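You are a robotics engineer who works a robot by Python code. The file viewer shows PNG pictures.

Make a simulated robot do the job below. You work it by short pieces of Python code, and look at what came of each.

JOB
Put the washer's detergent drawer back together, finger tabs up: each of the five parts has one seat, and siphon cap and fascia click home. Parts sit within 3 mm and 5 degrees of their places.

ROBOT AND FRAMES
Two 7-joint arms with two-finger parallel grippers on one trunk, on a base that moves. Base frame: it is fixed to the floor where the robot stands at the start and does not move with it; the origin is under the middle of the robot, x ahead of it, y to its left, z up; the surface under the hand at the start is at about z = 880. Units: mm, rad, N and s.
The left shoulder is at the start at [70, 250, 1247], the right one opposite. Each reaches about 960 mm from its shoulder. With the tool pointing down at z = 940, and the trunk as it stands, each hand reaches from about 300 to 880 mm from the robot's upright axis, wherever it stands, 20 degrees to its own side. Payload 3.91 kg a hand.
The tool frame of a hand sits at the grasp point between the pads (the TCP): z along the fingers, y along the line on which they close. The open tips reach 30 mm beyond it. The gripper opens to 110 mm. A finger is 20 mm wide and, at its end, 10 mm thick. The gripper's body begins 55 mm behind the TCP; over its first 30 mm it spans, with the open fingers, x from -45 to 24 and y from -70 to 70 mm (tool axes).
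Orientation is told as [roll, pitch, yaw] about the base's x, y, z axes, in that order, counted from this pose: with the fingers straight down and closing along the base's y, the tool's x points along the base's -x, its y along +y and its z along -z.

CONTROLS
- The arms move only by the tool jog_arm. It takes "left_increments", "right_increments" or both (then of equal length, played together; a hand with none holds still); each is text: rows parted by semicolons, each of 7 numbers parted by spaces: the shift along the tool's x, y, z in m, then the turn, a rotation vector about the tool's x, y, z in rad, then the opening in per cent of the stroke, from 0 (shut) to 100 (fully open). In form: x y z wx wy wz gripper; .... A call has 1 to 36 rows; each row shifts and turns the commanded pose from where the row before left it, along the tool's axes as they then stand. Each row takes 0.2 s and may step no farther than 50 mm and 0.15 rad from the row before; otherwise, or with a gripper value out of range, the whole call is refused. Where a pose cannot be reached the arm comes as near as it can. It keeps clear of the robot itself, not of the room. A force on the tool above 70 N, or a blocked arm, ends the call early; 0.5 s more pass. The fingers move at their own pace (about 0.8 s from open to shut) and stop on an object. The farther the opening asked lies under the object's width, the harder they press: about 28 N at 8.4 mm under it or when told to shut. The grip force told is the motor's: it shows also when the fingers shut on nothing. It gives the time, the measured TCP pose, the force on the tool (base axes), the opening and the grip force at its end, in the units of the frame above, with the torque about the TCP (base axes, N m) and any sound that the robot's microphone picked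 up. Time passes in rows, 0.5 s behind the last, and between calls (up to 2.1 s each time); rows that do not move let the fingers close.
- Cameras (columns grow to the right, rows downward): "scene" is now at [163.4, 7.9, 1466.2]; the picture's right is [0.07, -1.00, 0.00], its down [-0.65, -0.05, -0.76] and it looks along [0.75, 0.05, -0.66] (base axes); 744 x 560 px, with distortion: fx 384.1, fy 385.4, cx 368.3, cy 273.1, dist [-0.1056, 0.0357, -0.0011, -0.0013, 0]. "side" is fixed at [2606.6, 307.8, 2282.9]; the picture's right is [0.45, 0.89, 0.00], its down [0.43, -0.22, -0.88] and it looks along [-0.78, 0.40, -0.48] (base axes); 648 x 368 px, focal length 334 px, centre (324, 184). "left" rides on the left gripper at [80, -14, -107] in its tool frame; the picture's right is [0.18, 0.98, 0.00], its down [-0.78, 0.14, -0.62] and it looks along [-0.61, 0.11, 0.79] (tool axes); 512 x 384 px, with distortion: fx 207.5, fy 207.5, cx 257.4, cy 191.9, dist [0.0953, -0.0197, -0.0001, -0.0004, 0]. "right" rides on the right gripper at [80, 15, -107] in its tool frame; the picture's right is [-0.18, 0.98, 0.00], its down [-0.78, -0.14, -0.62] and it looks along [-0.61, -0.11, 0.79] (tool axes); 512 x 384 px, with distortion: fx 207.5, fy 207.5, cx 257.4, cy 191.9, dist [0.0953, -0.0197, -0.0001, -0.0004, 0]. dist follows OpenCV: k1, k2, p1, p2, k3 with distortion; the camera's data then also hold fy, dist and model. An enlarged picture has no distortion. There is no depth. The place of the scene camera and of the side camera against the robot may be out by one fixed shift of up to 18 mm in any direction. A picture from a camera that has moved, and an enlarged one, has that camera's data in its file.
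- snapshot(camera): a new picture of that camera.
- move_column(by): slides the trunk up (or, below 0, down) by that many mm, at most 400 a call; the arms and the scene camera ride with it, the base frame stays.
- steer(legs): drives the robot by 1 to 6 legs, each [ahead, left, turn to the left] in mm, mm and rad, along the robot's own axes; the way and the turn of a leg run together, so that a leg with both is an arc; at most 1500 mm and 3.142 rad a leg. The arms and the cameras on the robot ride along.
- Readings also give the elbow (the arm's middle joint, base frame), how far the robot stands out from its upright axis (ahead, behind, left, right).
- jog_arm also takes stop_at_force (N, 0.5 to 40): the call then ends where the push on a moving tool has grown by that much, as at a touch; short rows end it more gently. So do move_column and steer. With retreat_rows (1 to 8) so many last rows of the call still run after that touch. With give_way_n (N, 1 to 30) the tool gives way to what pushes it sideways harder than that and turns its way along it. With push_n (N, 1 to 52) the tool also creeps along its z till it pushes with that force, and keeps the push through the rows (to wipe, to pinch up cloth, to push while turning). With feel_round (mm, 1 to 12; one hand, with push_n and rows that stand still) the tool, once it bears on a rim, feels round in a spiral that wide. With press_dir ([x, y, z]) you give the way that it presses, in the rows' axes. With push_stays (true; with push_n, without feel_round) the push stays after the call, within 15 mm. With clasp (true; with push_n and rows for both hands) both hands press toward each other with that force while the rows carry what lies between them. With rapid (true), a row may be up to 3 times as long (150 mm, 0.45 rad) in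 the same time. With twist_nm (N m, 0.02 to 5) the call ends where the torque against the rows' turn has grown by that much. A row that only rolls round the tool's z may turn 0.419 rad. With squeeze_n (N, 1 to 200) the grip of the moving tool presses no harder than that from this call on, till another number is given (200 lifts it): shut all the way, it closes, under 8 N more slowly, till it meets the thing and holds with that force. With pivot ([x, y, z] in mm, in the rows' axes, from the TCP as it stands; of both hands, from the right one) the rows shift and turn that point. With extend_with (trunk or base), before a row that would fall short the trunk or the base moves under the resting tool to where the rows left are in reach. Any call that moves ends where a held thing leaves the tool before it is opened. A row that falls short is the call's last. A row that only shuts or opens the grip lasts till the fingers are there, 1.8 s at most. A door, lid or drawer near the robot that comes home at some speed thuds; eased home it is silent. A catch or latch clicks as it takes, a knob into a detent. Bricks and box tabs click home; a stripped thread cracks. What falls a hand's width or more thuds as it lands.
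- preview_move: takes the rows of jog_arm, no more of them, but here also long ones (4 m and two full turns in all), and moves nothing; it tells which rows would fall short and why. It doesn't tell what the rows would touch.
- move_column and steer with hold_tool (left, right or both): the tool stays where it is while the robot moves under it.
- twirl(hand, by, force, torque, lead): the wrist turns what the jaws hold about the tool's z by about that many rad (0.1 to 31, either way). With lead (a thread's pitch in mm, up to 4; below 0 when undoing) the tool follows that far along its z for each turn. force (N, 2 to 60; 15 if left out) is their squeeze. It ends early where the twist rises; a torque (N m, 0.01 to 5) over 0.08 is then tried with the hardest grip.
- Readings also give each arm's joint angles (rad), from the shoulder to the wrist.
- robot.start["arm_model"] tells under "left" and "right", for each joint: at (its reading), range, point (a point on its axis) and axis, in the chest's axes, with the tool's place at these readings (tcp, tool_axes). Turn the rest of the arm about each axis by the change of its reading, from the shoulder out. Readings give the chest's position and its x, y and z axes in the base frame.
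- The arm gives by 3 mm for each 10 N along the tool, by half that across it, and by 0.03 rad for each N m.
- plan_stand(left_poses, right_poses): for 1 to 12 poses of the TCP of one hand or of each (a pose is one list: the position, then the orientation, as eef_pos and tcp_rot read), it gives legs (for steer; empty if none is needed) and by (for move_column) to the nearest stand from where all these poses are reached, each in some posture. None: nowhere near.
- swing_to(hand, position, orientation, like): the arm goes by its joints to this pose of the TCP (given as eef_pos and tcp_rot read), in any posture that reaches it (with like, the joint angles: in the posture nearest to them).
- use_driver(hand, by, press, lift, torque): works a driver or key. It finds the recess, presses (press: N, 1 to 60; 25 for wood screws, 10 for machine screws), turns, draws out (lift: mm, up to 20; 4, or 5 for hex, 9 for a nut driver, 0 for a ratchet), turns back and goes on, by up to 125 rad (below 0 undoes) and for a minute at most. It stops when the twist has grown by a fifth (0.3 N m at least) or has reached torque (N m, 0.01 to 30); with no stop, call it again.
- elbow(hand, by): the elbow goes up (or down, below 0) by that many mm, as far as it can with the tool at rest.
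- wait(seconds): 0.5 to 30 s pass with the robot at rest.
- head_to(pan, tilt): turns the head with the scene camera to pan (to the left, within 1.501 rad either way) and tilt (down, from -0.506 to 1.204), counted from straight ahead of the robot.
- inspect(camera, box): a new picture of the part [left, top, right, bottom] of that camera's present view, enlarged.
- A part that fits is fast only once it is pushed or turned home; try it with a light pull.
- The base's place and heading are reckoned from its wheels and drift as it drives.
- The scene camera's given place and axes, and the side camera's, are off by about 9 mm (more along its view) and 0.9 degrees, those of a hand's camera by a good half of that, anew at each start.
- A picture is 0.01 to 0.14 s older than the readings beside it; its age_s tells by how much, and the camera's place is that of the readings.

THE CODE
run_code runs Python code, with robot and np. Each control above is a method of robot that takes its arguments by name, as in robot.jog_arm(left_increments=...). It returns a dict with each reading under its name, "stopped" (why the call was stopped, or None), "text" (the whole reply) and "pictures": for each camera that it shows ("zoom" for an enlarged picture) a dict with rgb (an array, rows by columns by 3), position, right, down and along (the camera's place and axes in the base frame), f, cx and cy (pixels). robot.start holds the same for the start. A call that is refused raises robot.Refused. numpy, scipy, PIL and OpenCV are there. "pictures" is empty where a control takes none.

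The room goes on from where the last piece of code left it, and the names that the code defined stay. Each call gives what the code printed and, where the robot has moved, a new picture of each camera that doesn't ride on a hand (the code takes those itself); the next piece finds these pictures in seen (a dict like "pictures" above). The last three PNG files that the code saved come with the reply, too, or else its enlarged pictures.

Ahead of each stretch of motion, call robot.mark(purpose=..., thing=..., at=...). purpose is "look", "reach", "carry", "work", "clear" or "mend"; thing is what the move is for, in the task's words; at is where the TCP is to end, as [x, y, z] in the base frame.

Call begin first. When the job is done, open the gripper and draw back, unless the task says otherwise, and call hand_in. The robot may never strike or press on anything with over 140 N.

Request:
begin()

```text
The code runs in /workdir/runs/start0.
time_s: 0.0
left_eef_pos: [535.3, 254.2, 1234.2]
left_tcp_rot: [0.0, 0.001, 0.0]
left_force: [0.9, -0.2, 0.2]
left_moment: [0.0, -0.03, 0.02]
left_gripper_width: 109.8
left_gripper_force: 0.0
left_joint angles: [1.604, 0.838, -1.126, 1.857, 1.735, -2.011, 1.061]
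left_elbow: [351.0, 536.6, 1266.0]
right_eef_pos: [480.7, -143.0, 1213.1]
right_tcp_rot: [-0.001, 0.003, 0.0]
right_force: [1.1, 0.0, -0.1]
right_moment: [-0.01, 0.01, -0.02]
right_gripper_width: 109.8
right_gripper_force: 0.1
right_joint angles: [1.677, 0.672, -1.253, 2.009, -1.326, 1.878, -1.754]
right_elbow: [390.0, -484.0, 1287.7]
trunk travel left (down, up): [-682.0, 258.0]
robot x, y, heading: [-0.3, -2.2, -0.002]
stands out: [590.0, 290.0, 619.0, 562.0]
chest position: [5.2, 0.3, 1248.3]
chest axes: [[1.0, 0.0, -0.0039], [0.0, 1.0, -0.0003], [0.0039, 0.0003, 1.0]]
head pan, tilt: [0.07, 0.71]
at 0 s; pictures: scene, side
```

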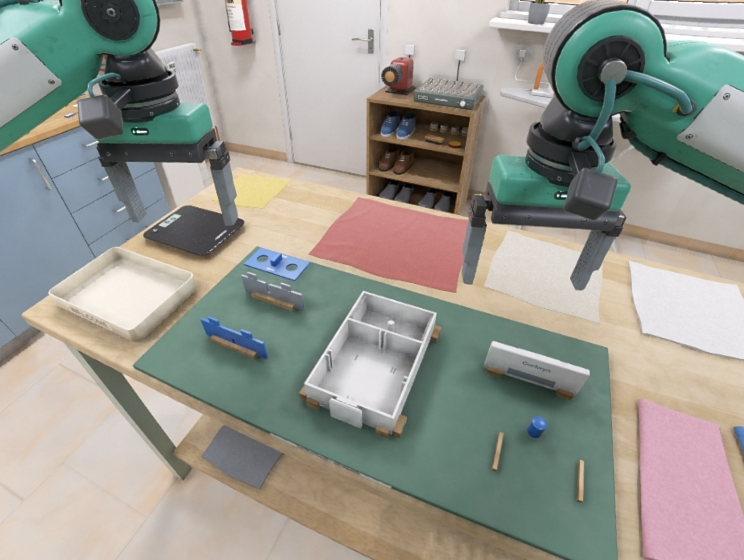

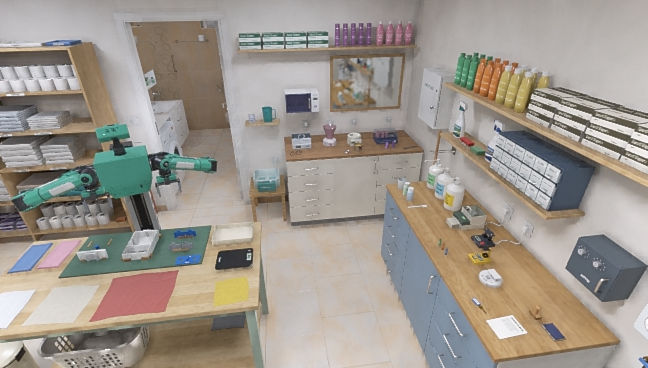

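```python
from PIL import Image
import cv2, json
def save(p,name):
    Image.fromarray(p['rgb']).save(name)
print(robot.start.keys())
print(robot.start['arm_model'])
Z={}
for n,b in dict(drawer=[290,280,460,450],leftp=[185,235,325,375],rightp=[470,325,610,510]).items():
    r=robot.inspect(camera='scene',box=b)
    p=r['pictures']['zoom']; Z[n]=p; save(p,n+'.png'); print({k:(v if k!='rgb' else v.shape) for k,v in p.items()})
```

```text
dict_keys(['stopped', 'text', 'time_s', 'left_eef_pos', 'left_tcp_rot', 'left_force', 'left_moment', 'left_gripper_width', 'left_gripper_force', 'left_joint angles', 'left_elbow', 'right_eef_pos', 'right_tcp_rot', 'right_force', 'right_moment', 'right_gripper_width', 'right_gripper_force', 'right_joint angles', 'right_elbow', 'trunk travel left (down, up)', 'robot x, y, heading', 'stands out', 'chest position', 'chest axes', 'head pan, tilt', 'pictures', 'arm_model'])
{'left': {'at': [1.60448, 0.83776, -1.12609, 1.85773, 1.73486, -2.01097, 1.06133], 'range': [[-1.15192, 2.96706], [-0.40143, 2.56563], [-2.56563, 2.56563], [0.03491, 2.51327], [-2.86234, 2.86234], [-2.00713, 2.00713], [-3.00197, 3.00197]], 'point': [[65.1, 174.0, 0.7], [65.1, 249.6, 0.7], [145.4, 338.7, 3.7], [345.7, 534.7, 19.9], [414.1, 452.1, 73.8], [524.3, 253.4, 181.8], [524.7, 253.4, 126.8]], 'axis': [[0.0, -1.0, -0.0003], [-0.0376, -0.0003, 0.9993], [-0.6686, -0.7431, -0.0254], [0.3535, -0.2876, -0.8901], [-0.4383, 0.7898, -0.4292], [-0.8731, -0.4876, -0.0056], [-0.0065, 0.0002, 1.0]], 'slides': [False, False, False, False, False, False, False], 'tcp': [525.6, 253.3, -8.2], 'tool_axes': [[-1.0, 0.0001, -0.0065], [0.0001, 1.0, -0.0002], [0.0065, -0.0002, -1.0]]}, 'right': {'at': [1.67779, 0.67265, -1.25332, 2.00852, -1.32575, 1.87815, -1.75406], 'range': [[-1.15192, 2.96706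], [-0.40143, 2.56563], [-2.56563, 2.56563], [0.03491, 2.51327], [-2.86234, 2.86234], [-2.00713, 2.00713], [-3.00197, 3.00197]], 'point': [[65.1, -174.8, 0.5], [65.1, -250.4, 0.5], [158.4, -325.2, 10.9], [387.1, -484.8, 42.6], [426.3, -378.9, 83.3], [469.5, -143.1, 159.8], [469.9, -143.1, 104.8]], 'axis': [[0.0, -1.0, -0.0003], [0.1107, 0.0003, -0.9939], [0.7774, -0.6231, 0.0864], [-0.2985, -0.2445, 0.9226], [0.172, 0.937, 0.304], [-0.9832, 0.1826, -0.0067], [0.0068, 0.0003, -1.0]], 'slides': [False, False, False, False, False, False, False], 'tcp': [470.8, -143.0, -30.2], 'tool_axes': [[-1.0, 0.0003, -0.0068], [0.0003, 1.0, 0.0003], [0.0068, 0.0003, -1.0]]}}
{'position': array([ 163.4,    7.9, 1466.2]), 'right': array([ 6.890e-02, -9.976e-01,  1.000e-04]), 'down': array([-0.6537, -0.0452, -0.7554]), 'along': array([ 0.7536,  0.052 , -0.6553]), 'f': 1240.3, 'cx': 348.7, 'cy': -22.4, 'age_s': 0.096, 'rgb': (564, 744, 3)}
{'position': array([ 163.4,    7.9, 1466.2]), 'right': array([ 6.890e-02, -9.976e-01,  1.000e-04]), 'down': array([-0.6537, -0.0452, -0.7554]), 'along': array([ 0.7536,  0.052 , -0.6553]), 'f': 1511.5, 'cx': 828.4, 'cy': 152.2, 'age_s': 0.096, 'rgb': (564, 744, 3)}
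{'position': array([ 163.4,    7.9, 1466.2]), 'right': array([ 6.890e-02, -9.976e-01,  1.000e-04]), 'down': array([-0.6537, -0.0452, -0.7554]), 'along': array([ 0.7536,  0.052 , -0.6553]), 'f': 1074.6, 'cx': -135.8, 'cy': -146.5, 'age_s': 0.096, 'rgb': (564, 744, 3)}
at 0 s; pictures: drawer.png, leftp.png, rightp.png
```

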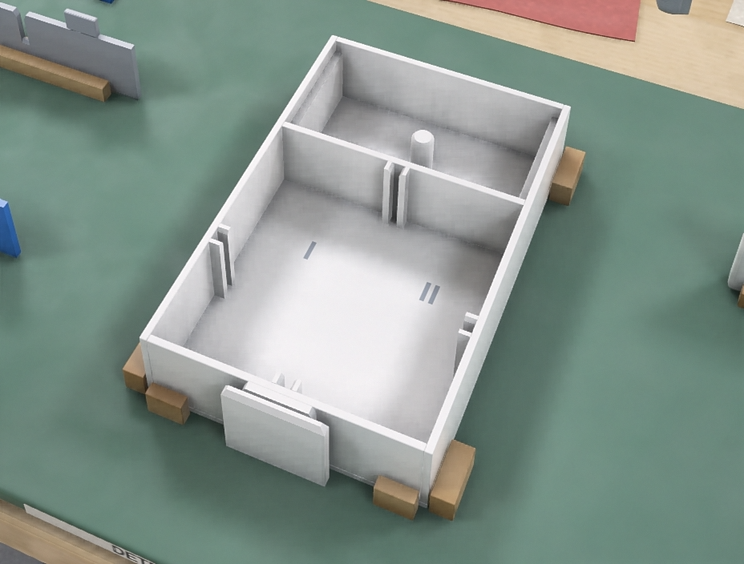

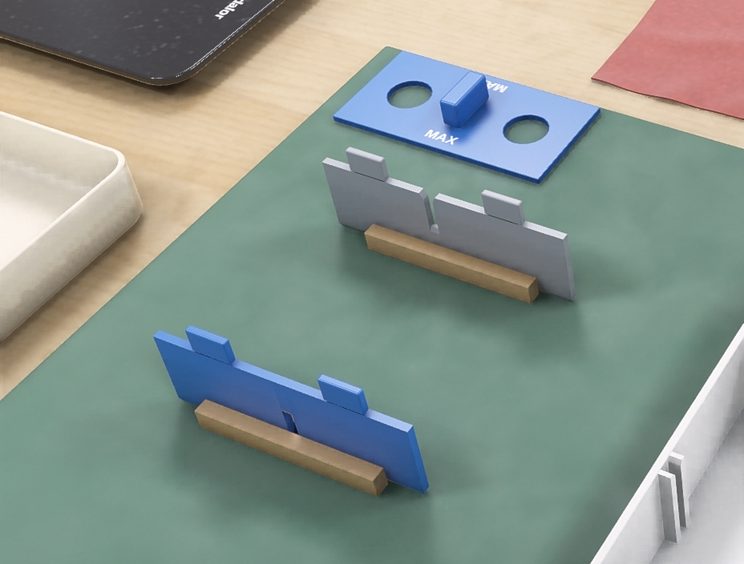

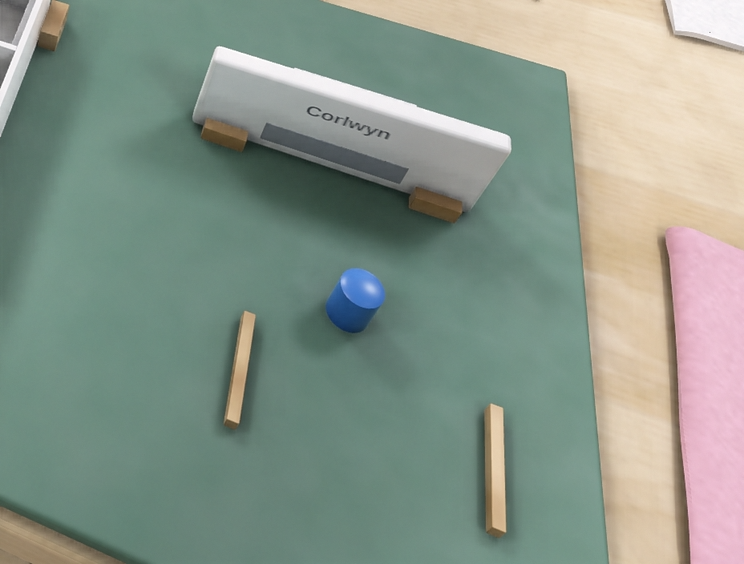

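```python
S={}
for c in ['left','right','scene']:
    r=robot.snapshot(camera=c); p=r['pictures'][c]; S[c]=p
    print(c,{k:(v if k!='rgb' else v.shape) for k,v in p.items()})
    Image.fromarray(p['rgb']).resize((p['rgb'].shape[1]*2,p['rgb'].shape[0]*2),Image.LANCZOS).save(c+'0.png')
```

```text
left {'position': array([ 454.1,  239.5, 1342. ]), 'right': array([-0.1774,  0.9841, -0.0019]), 'down': array([0.7762, 0.1411, 0.6145]), 'along': array([ 0.605 ,  0.1075, -0.7889]), 'f': 207.5, 'cx': 257.4, 'cy': 191.9, 'fy': 207.5, 'dist': array([ 0.0953, -0.0197, -0.0001, -0.0004,  0.    ]), 'model': 'radial', 'age_s': 0.089, 'rgb': (384, 512, 3)}
right {'position': array([ 398.9, -128.3, 1319.6]), 'right': array([ 1.796e-01,  9.837e-01, -9.000e-04]), 'down': array([ 0.7757, -0.1412,  0.6152]), 'along': array([ 0.605 , -0.1112, -0.7884]), 'f': 207.5, 'cx': 257.4, 'cy': 191.9, 'fy': 207.5, 'dist': array([ 0.0953, -0.0197, -0.0001, -0.0004,  0.    ]), 'model': 'radial', 'age_s': 0.068, 'rgb': (384, 512, 3)}
scene {'position': array([ 163.4,    7.9, 1466.2]), 'right': array([ 6.890e-02, -9.976e-01,  1.000e-04]), 'down': array([-0.6537, -0.0452, -0.7554]), 'along': array([ 0.7536,  0.052 , -0.6553]), 'f': 384.1, 'cx': 368.3, 'cy': 273.1, 'fy': 385.4, 'dist': array([-0.1056,  0.0357, -0.0011, -0.0013,  0.    ]), 'model': 'radial', 'age_s': 0.096, 'rgb': (560, 744, 3)}
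at 0 s; pictures: left0.png, right0.png, scene0.png
```

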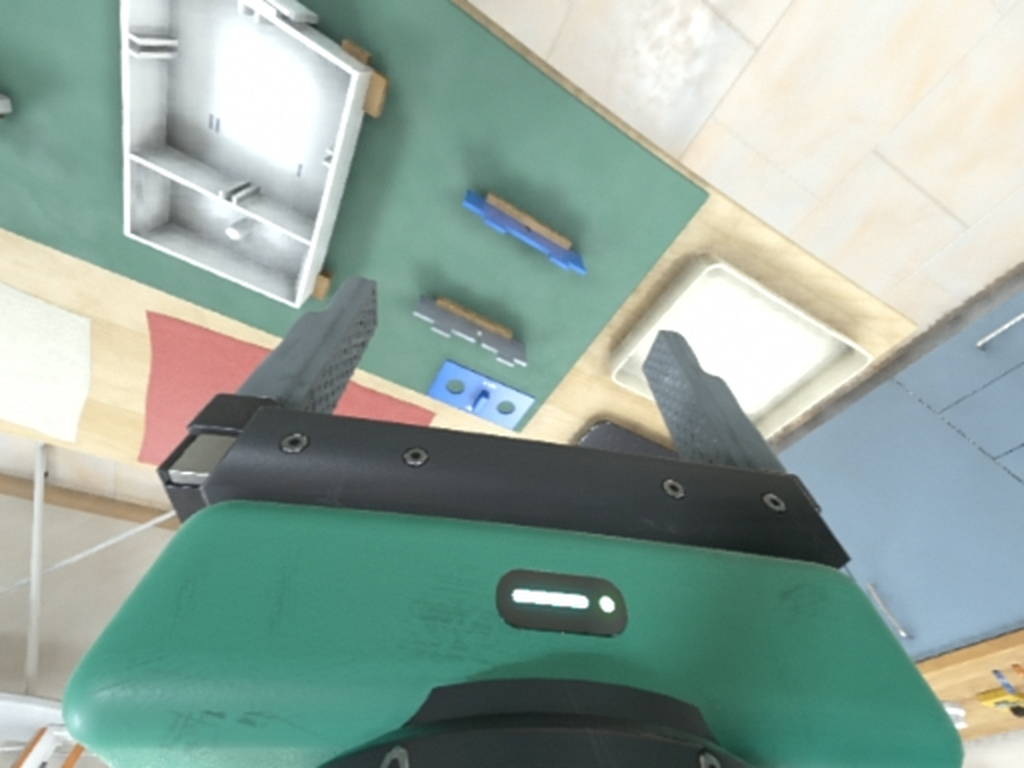

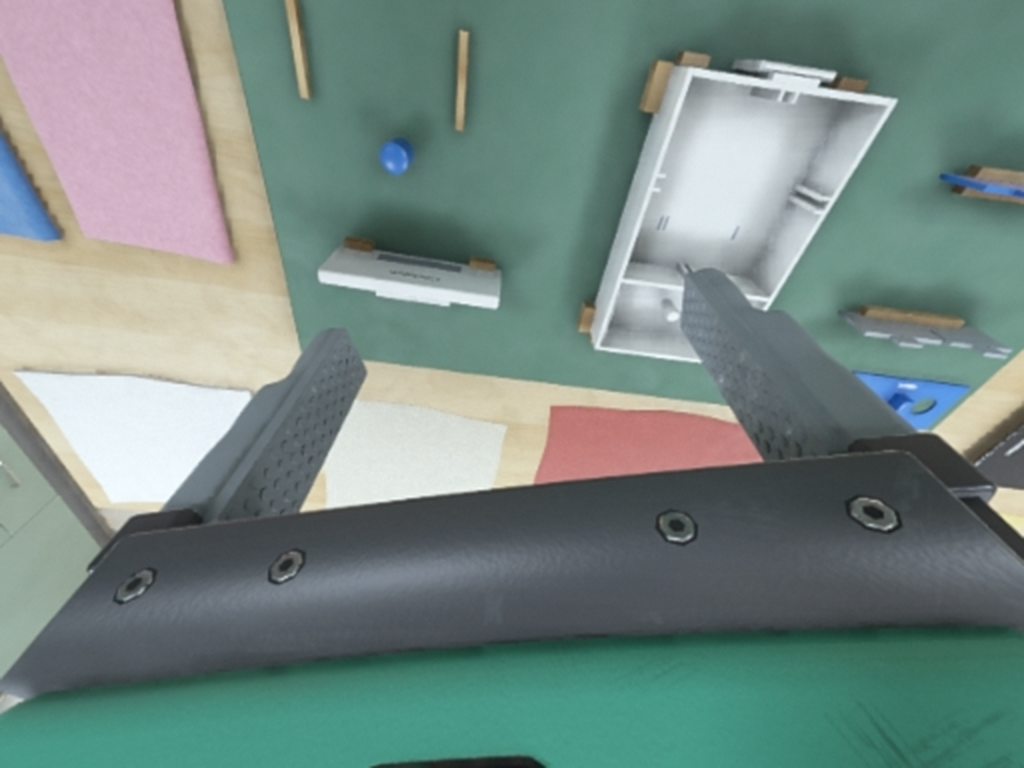

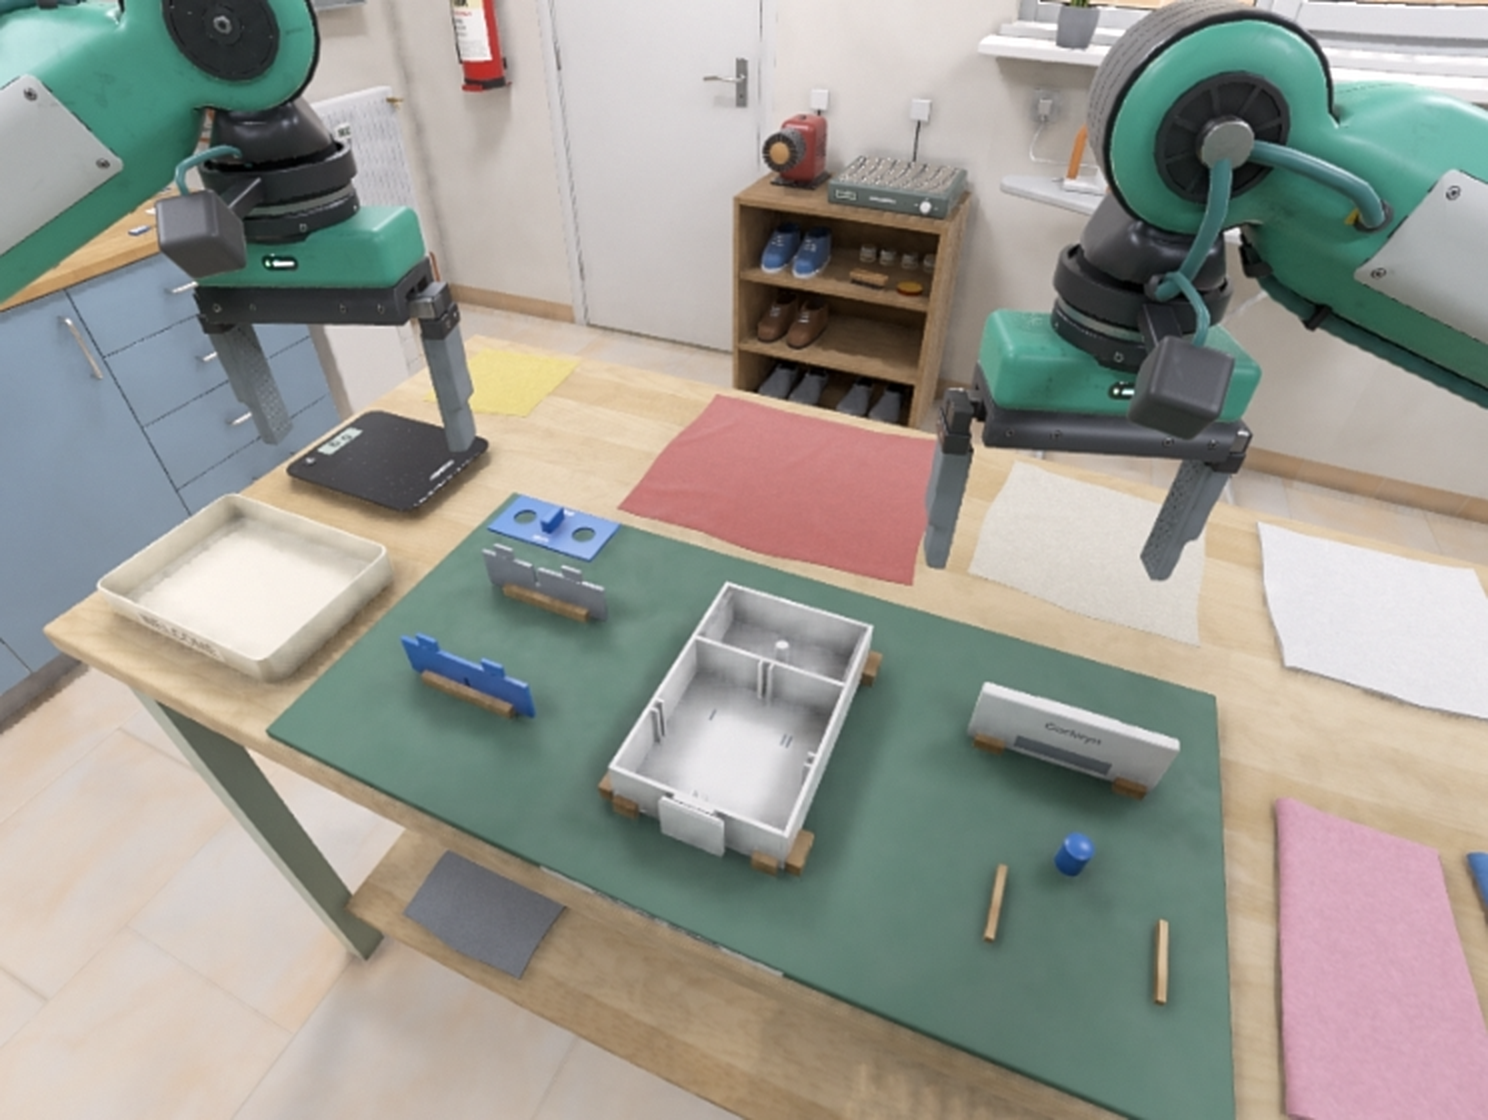

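```python
def zoom(cam,box,name):
    r=robot.inspect(camera=cam,box=box); p=r['pictures']['zoom']; Z[name]=p; save(p,name+'.png')
    p['cam']=cam
    for k in ['left_eef_pos','left_tcp_rot','right_eef_pos','right_tcp_rot']:
        if k in r: p[k]=r[k]
    print(name,p['f'],p['cx'],p['cy'],p['rgb'].shape, list(r.keys()) if name=='s_front' else '')
    return p
zoom('scene',[295,365,415,445],'s_front')
zoom('scene',[335,280,450,365],'s_rear')
zoom('scene',[305,330,425,420],'s_mid');
```

```text
s_front 2325.0 453.8 -528.8 (564, 744, 3) ['stopped', 'text', '6.05 times; it has an f, cx and cy of its own', 'pictures']
s_rear 2457.5 214.3 -36.6 (564, 744, 3) 
s_mid 2336.9 391.8 -345.0 (564, 744, 3)
at 0 s; pictures: s_front.png, s_rear.png, s_mid.png
```

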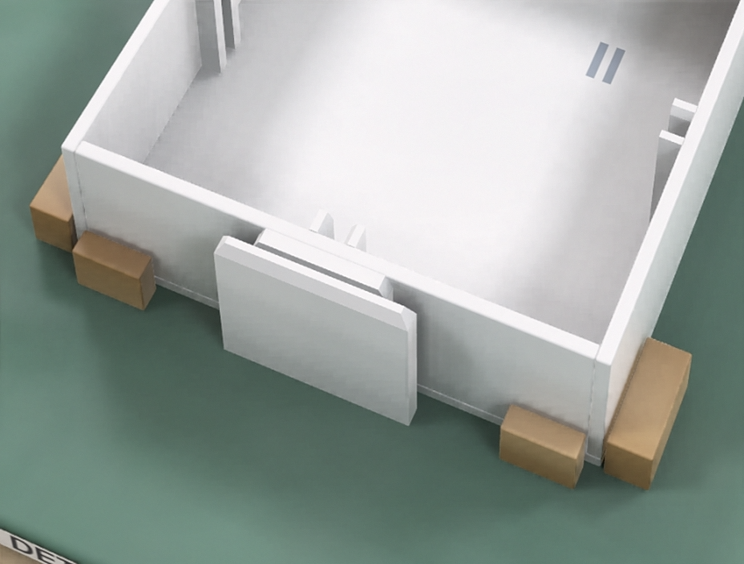

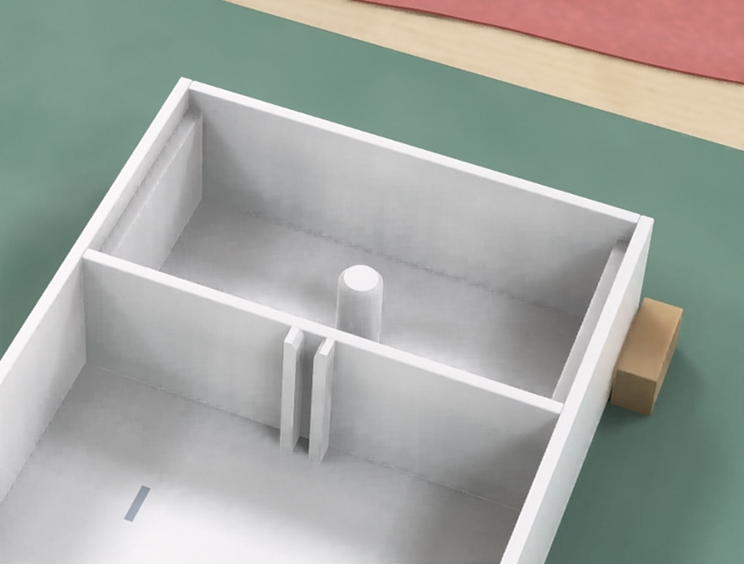

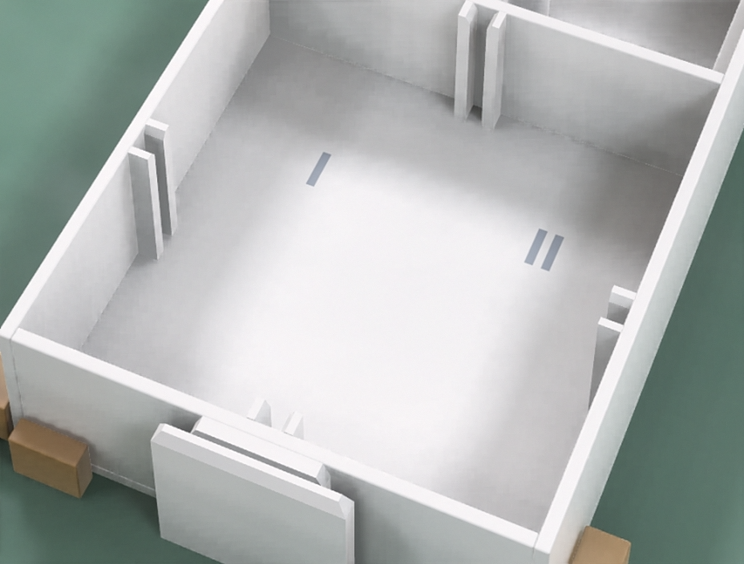

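```python
zoom('scene',[190,300,290,375],'s_blue')
zoom('scene',[225,240,325,320],'s_grey')
zoom('scene',[478,330,598,445],'s_fascia');
```

```text
s_blue 2731.1 1303.2 -185.8 (564, 744, 3) 
s_grey 2676.9 1029.6 232.8 (564, 744, 3) 
s_fascia 1747.3 -434.2 -261.3 (564, 744, 3)
at 0 s; pictures: s_blue.png, s_grey.png, s_fascia.png
```

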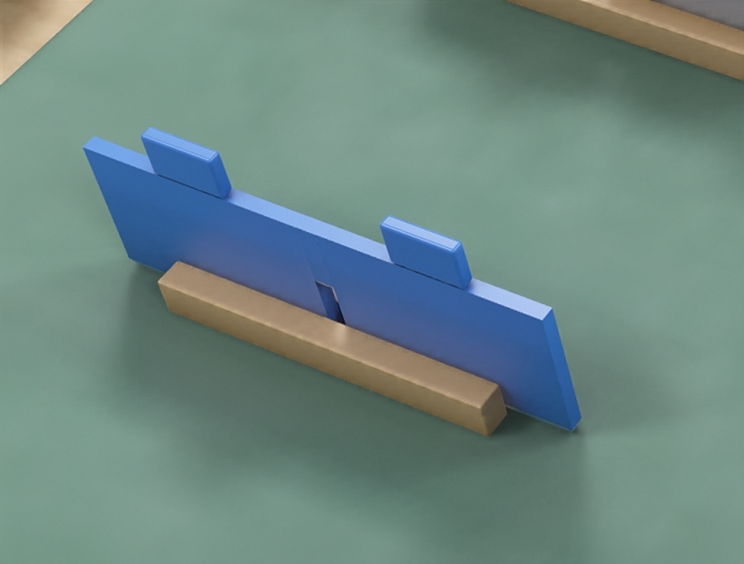

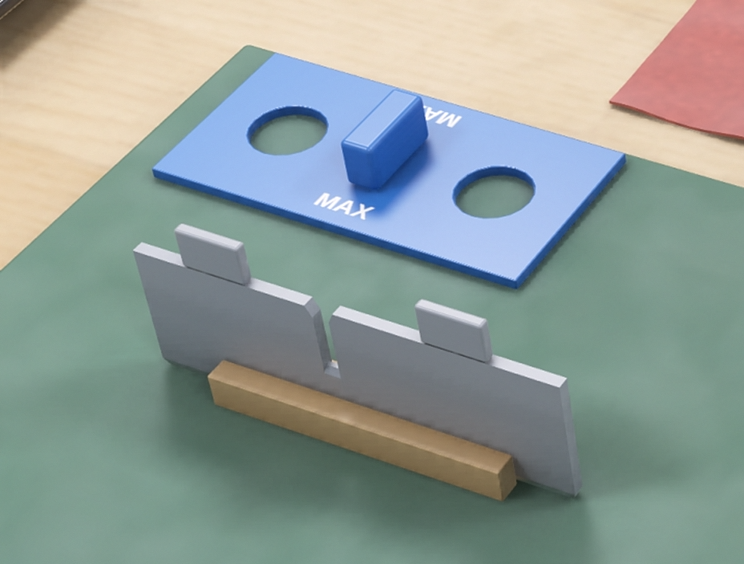

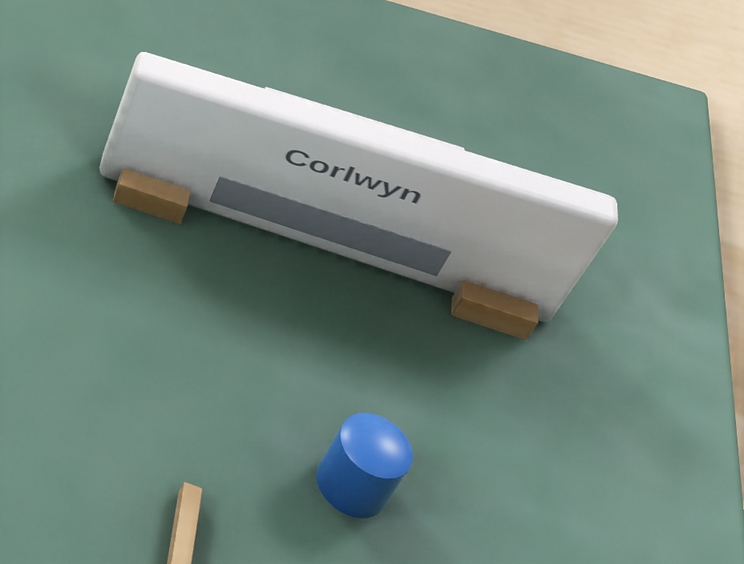

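```python
zoom('right',[150,100,260,180],'r0_fascia')
zoom('right',[270,15,470,195],'r0_drawer')
zoom('side',[60,220,170,282],'side1');
```

```text
r0_fascia 988.3 499.6 434.6 (384, 512, 3) 
r0_drawer 466.2 19.2 376.9 (384, 512, 3) 
side1 1968.1 1555.2 -210.7 (368, 648, 3)
at 0 s; pictures: r0_fascia.png, r0_drawer.png, side1.png
```

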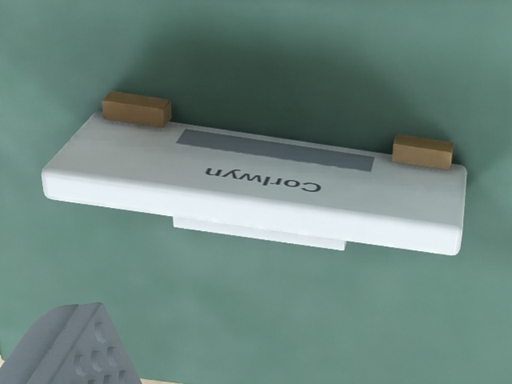

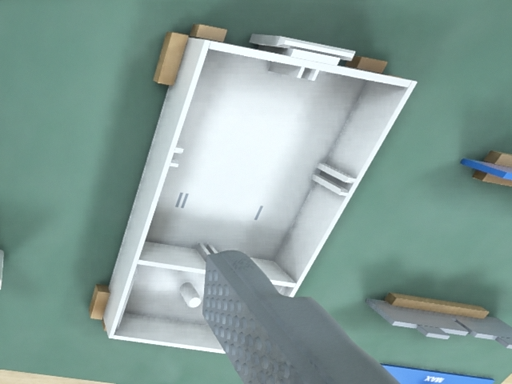

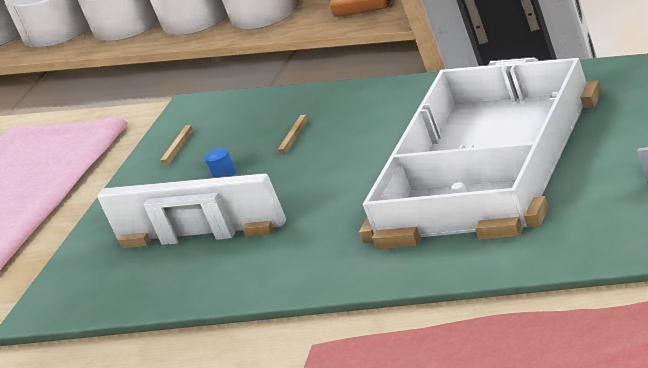

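```python
def zoom2(cam,box,name,s=2):
    p=zoom(cam,box,name)
    Image.fromarray(p['rgb']).resize((p['rgb'].shape[1]*s,p['rgb'].shape[0]*s),Image.BICUBIC).save(name+'.png')
    return p
zoom2('left',[50,0,210,160],'l0_drawer')
zoom2('left',[195,85,310,220],'l0_parts')
zoom2('side',[70,238,116,268],'side_f');
```

```text
l0_drawer 529.2 559.7 459.9 (384, 512, 3) 
l0_parts 601.0 269.7 302.6 (384, 512, 3) 
side_f 4098.2 3157.6 -662.4 (368, 648, 3)
at 0 s; pictures: l0_drawer.png, l0_parts.png, side_f.png
```

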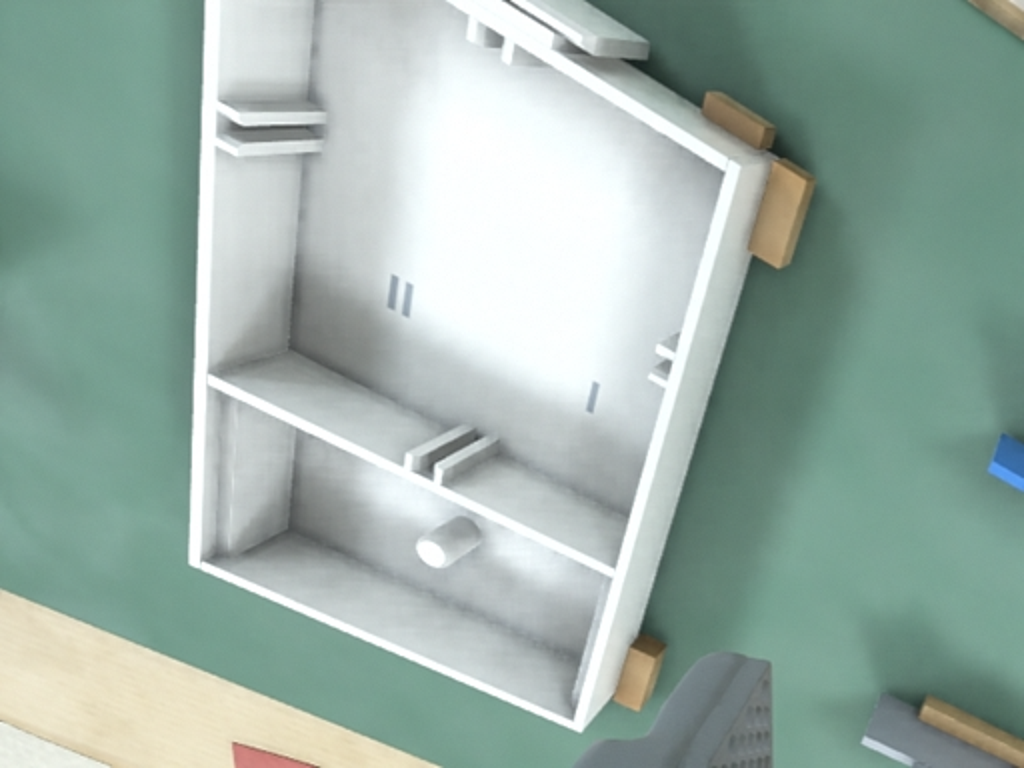

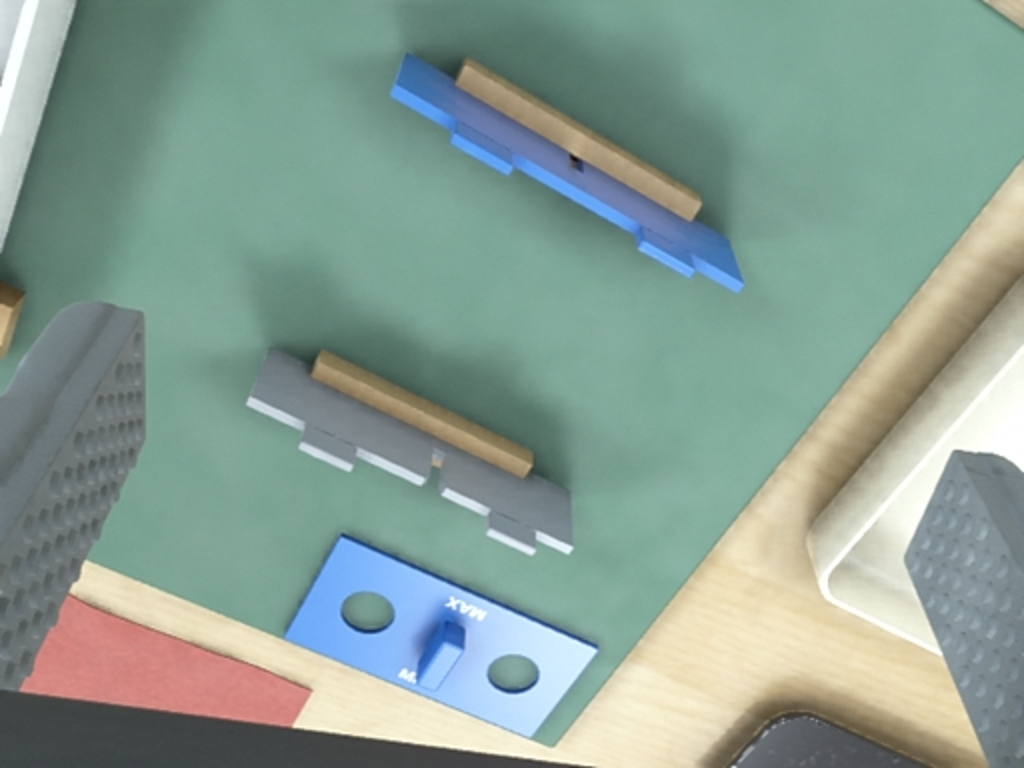

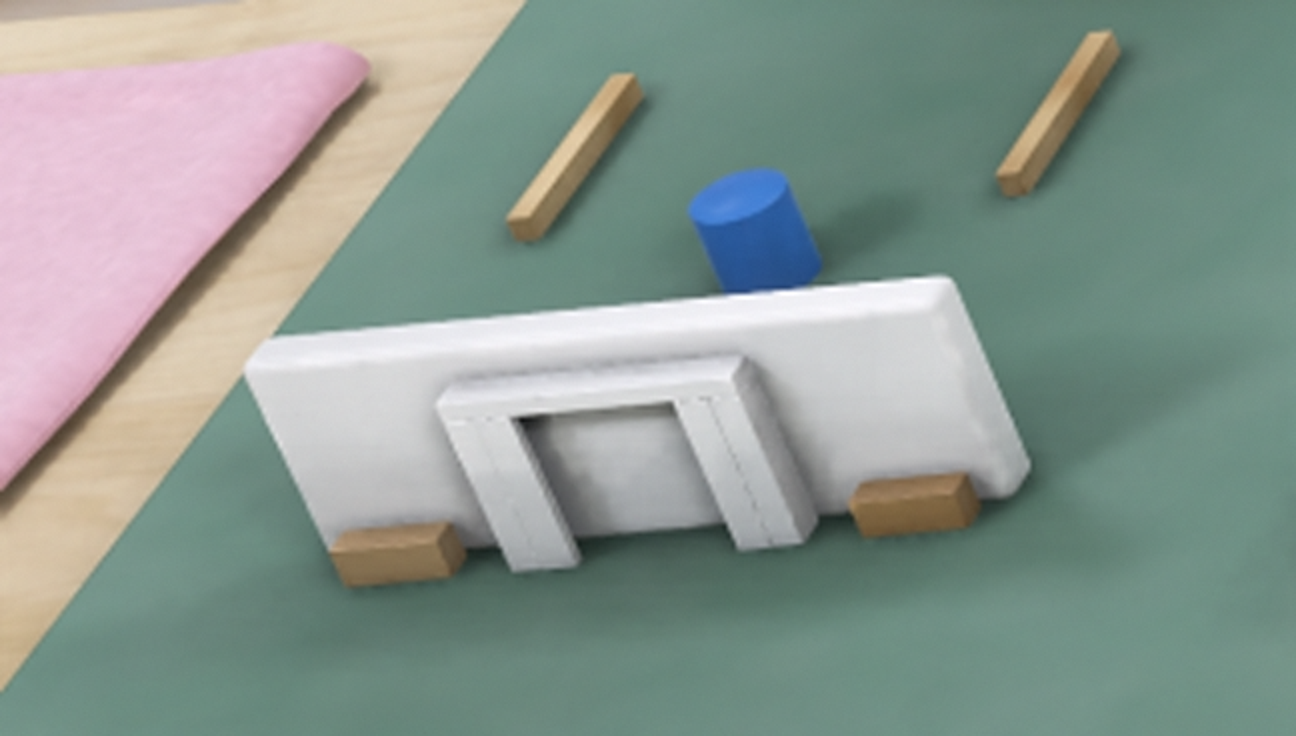

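```python
zoom2('left',[120,120,400,250],'l0_fing',3)
zoom2('right',[100,110,420,260],'r0_fing',3)
zoom2('scene',[450,190,630,300],'s_rfing',2);
```

```text
l0_fing 393.4 251.3 204.6 (384, 512, 3) 
r0_fing 347.3 251.9 203.0 (384, 512, 3) 
s_rfing 1476.8 -316.3 394.6 (564, 744, 3)
at 0 s; pictures: l0_fing.png, r0_fing.png, s_rfing.png
```

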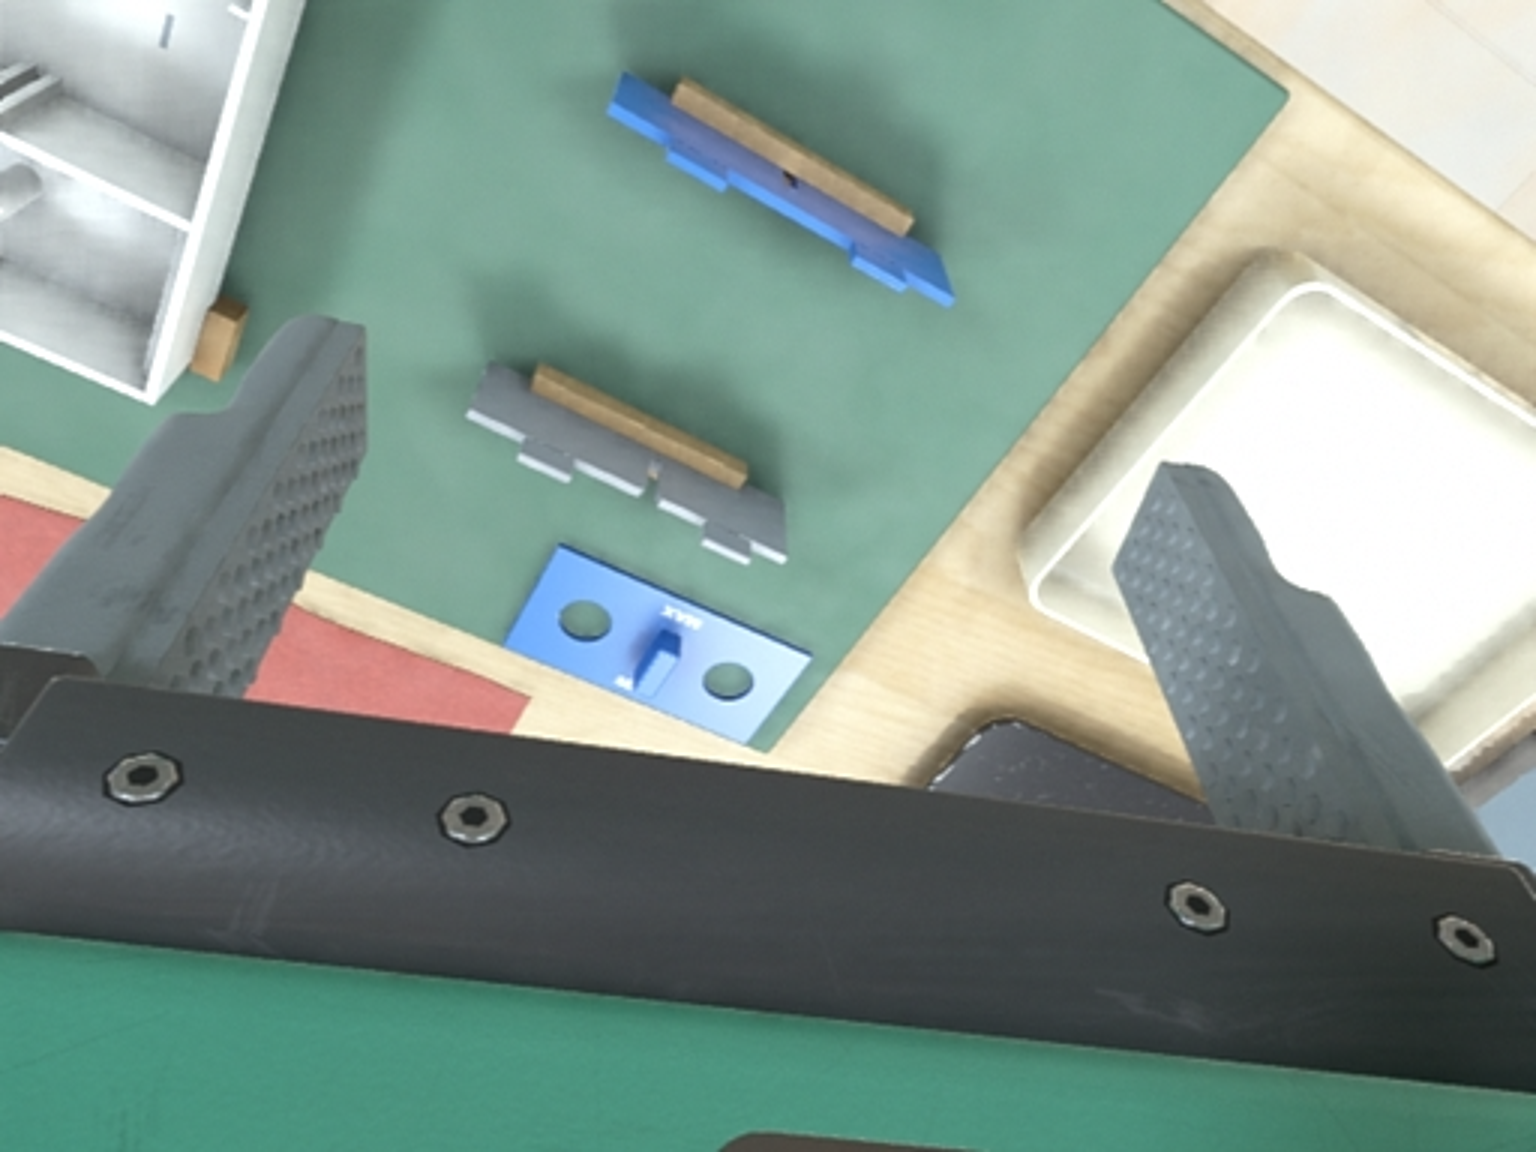

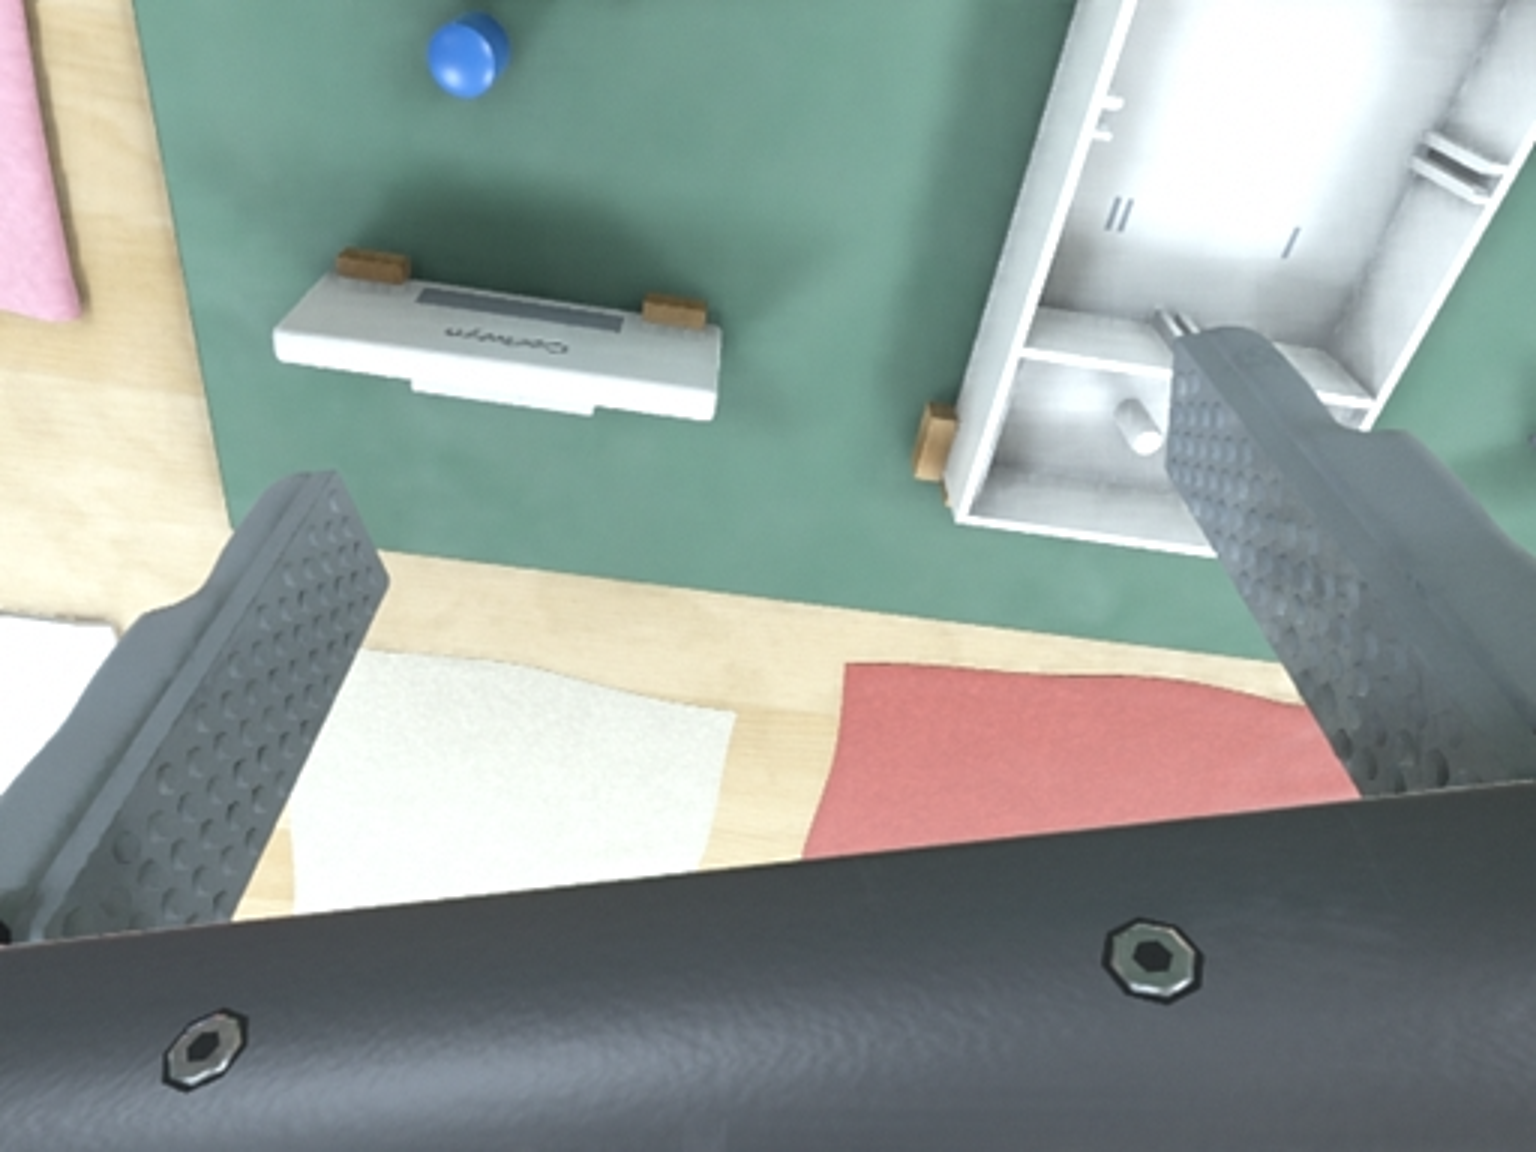

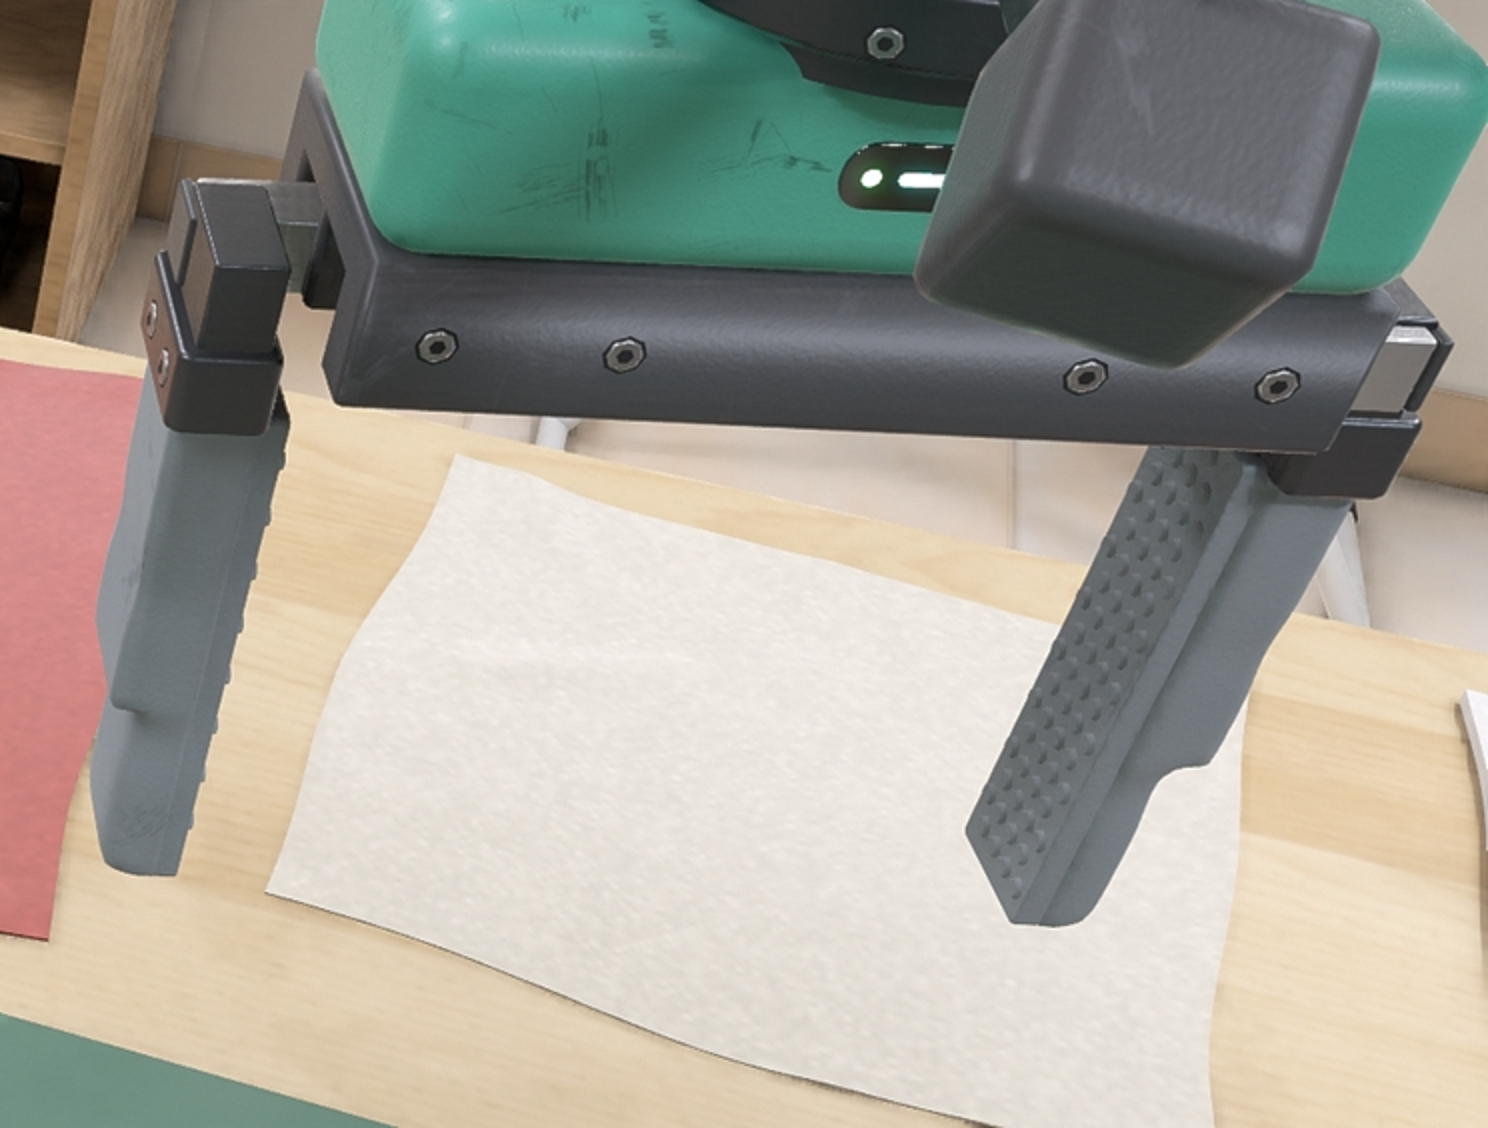

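```python
zoom2('scene',[90,125,250,240],'s_lfing',2)
zoom2('right',[40,130,470,330],'r0_wide',3)
Image.fromarray(Z['r0_drawer']['rgb']).resize((1536,1152),Image.BICUBIC).save('r0_drawer.png')
```

```text
s_lfing 1631.7 1251.2 684.2 (564, 744, 3) 
r0_wide 265.2 258.3 150.1 (384, 512, 3)
at 0 s; pictures: s_lfing.png, r0_wide.png, r0_drawer.png
```

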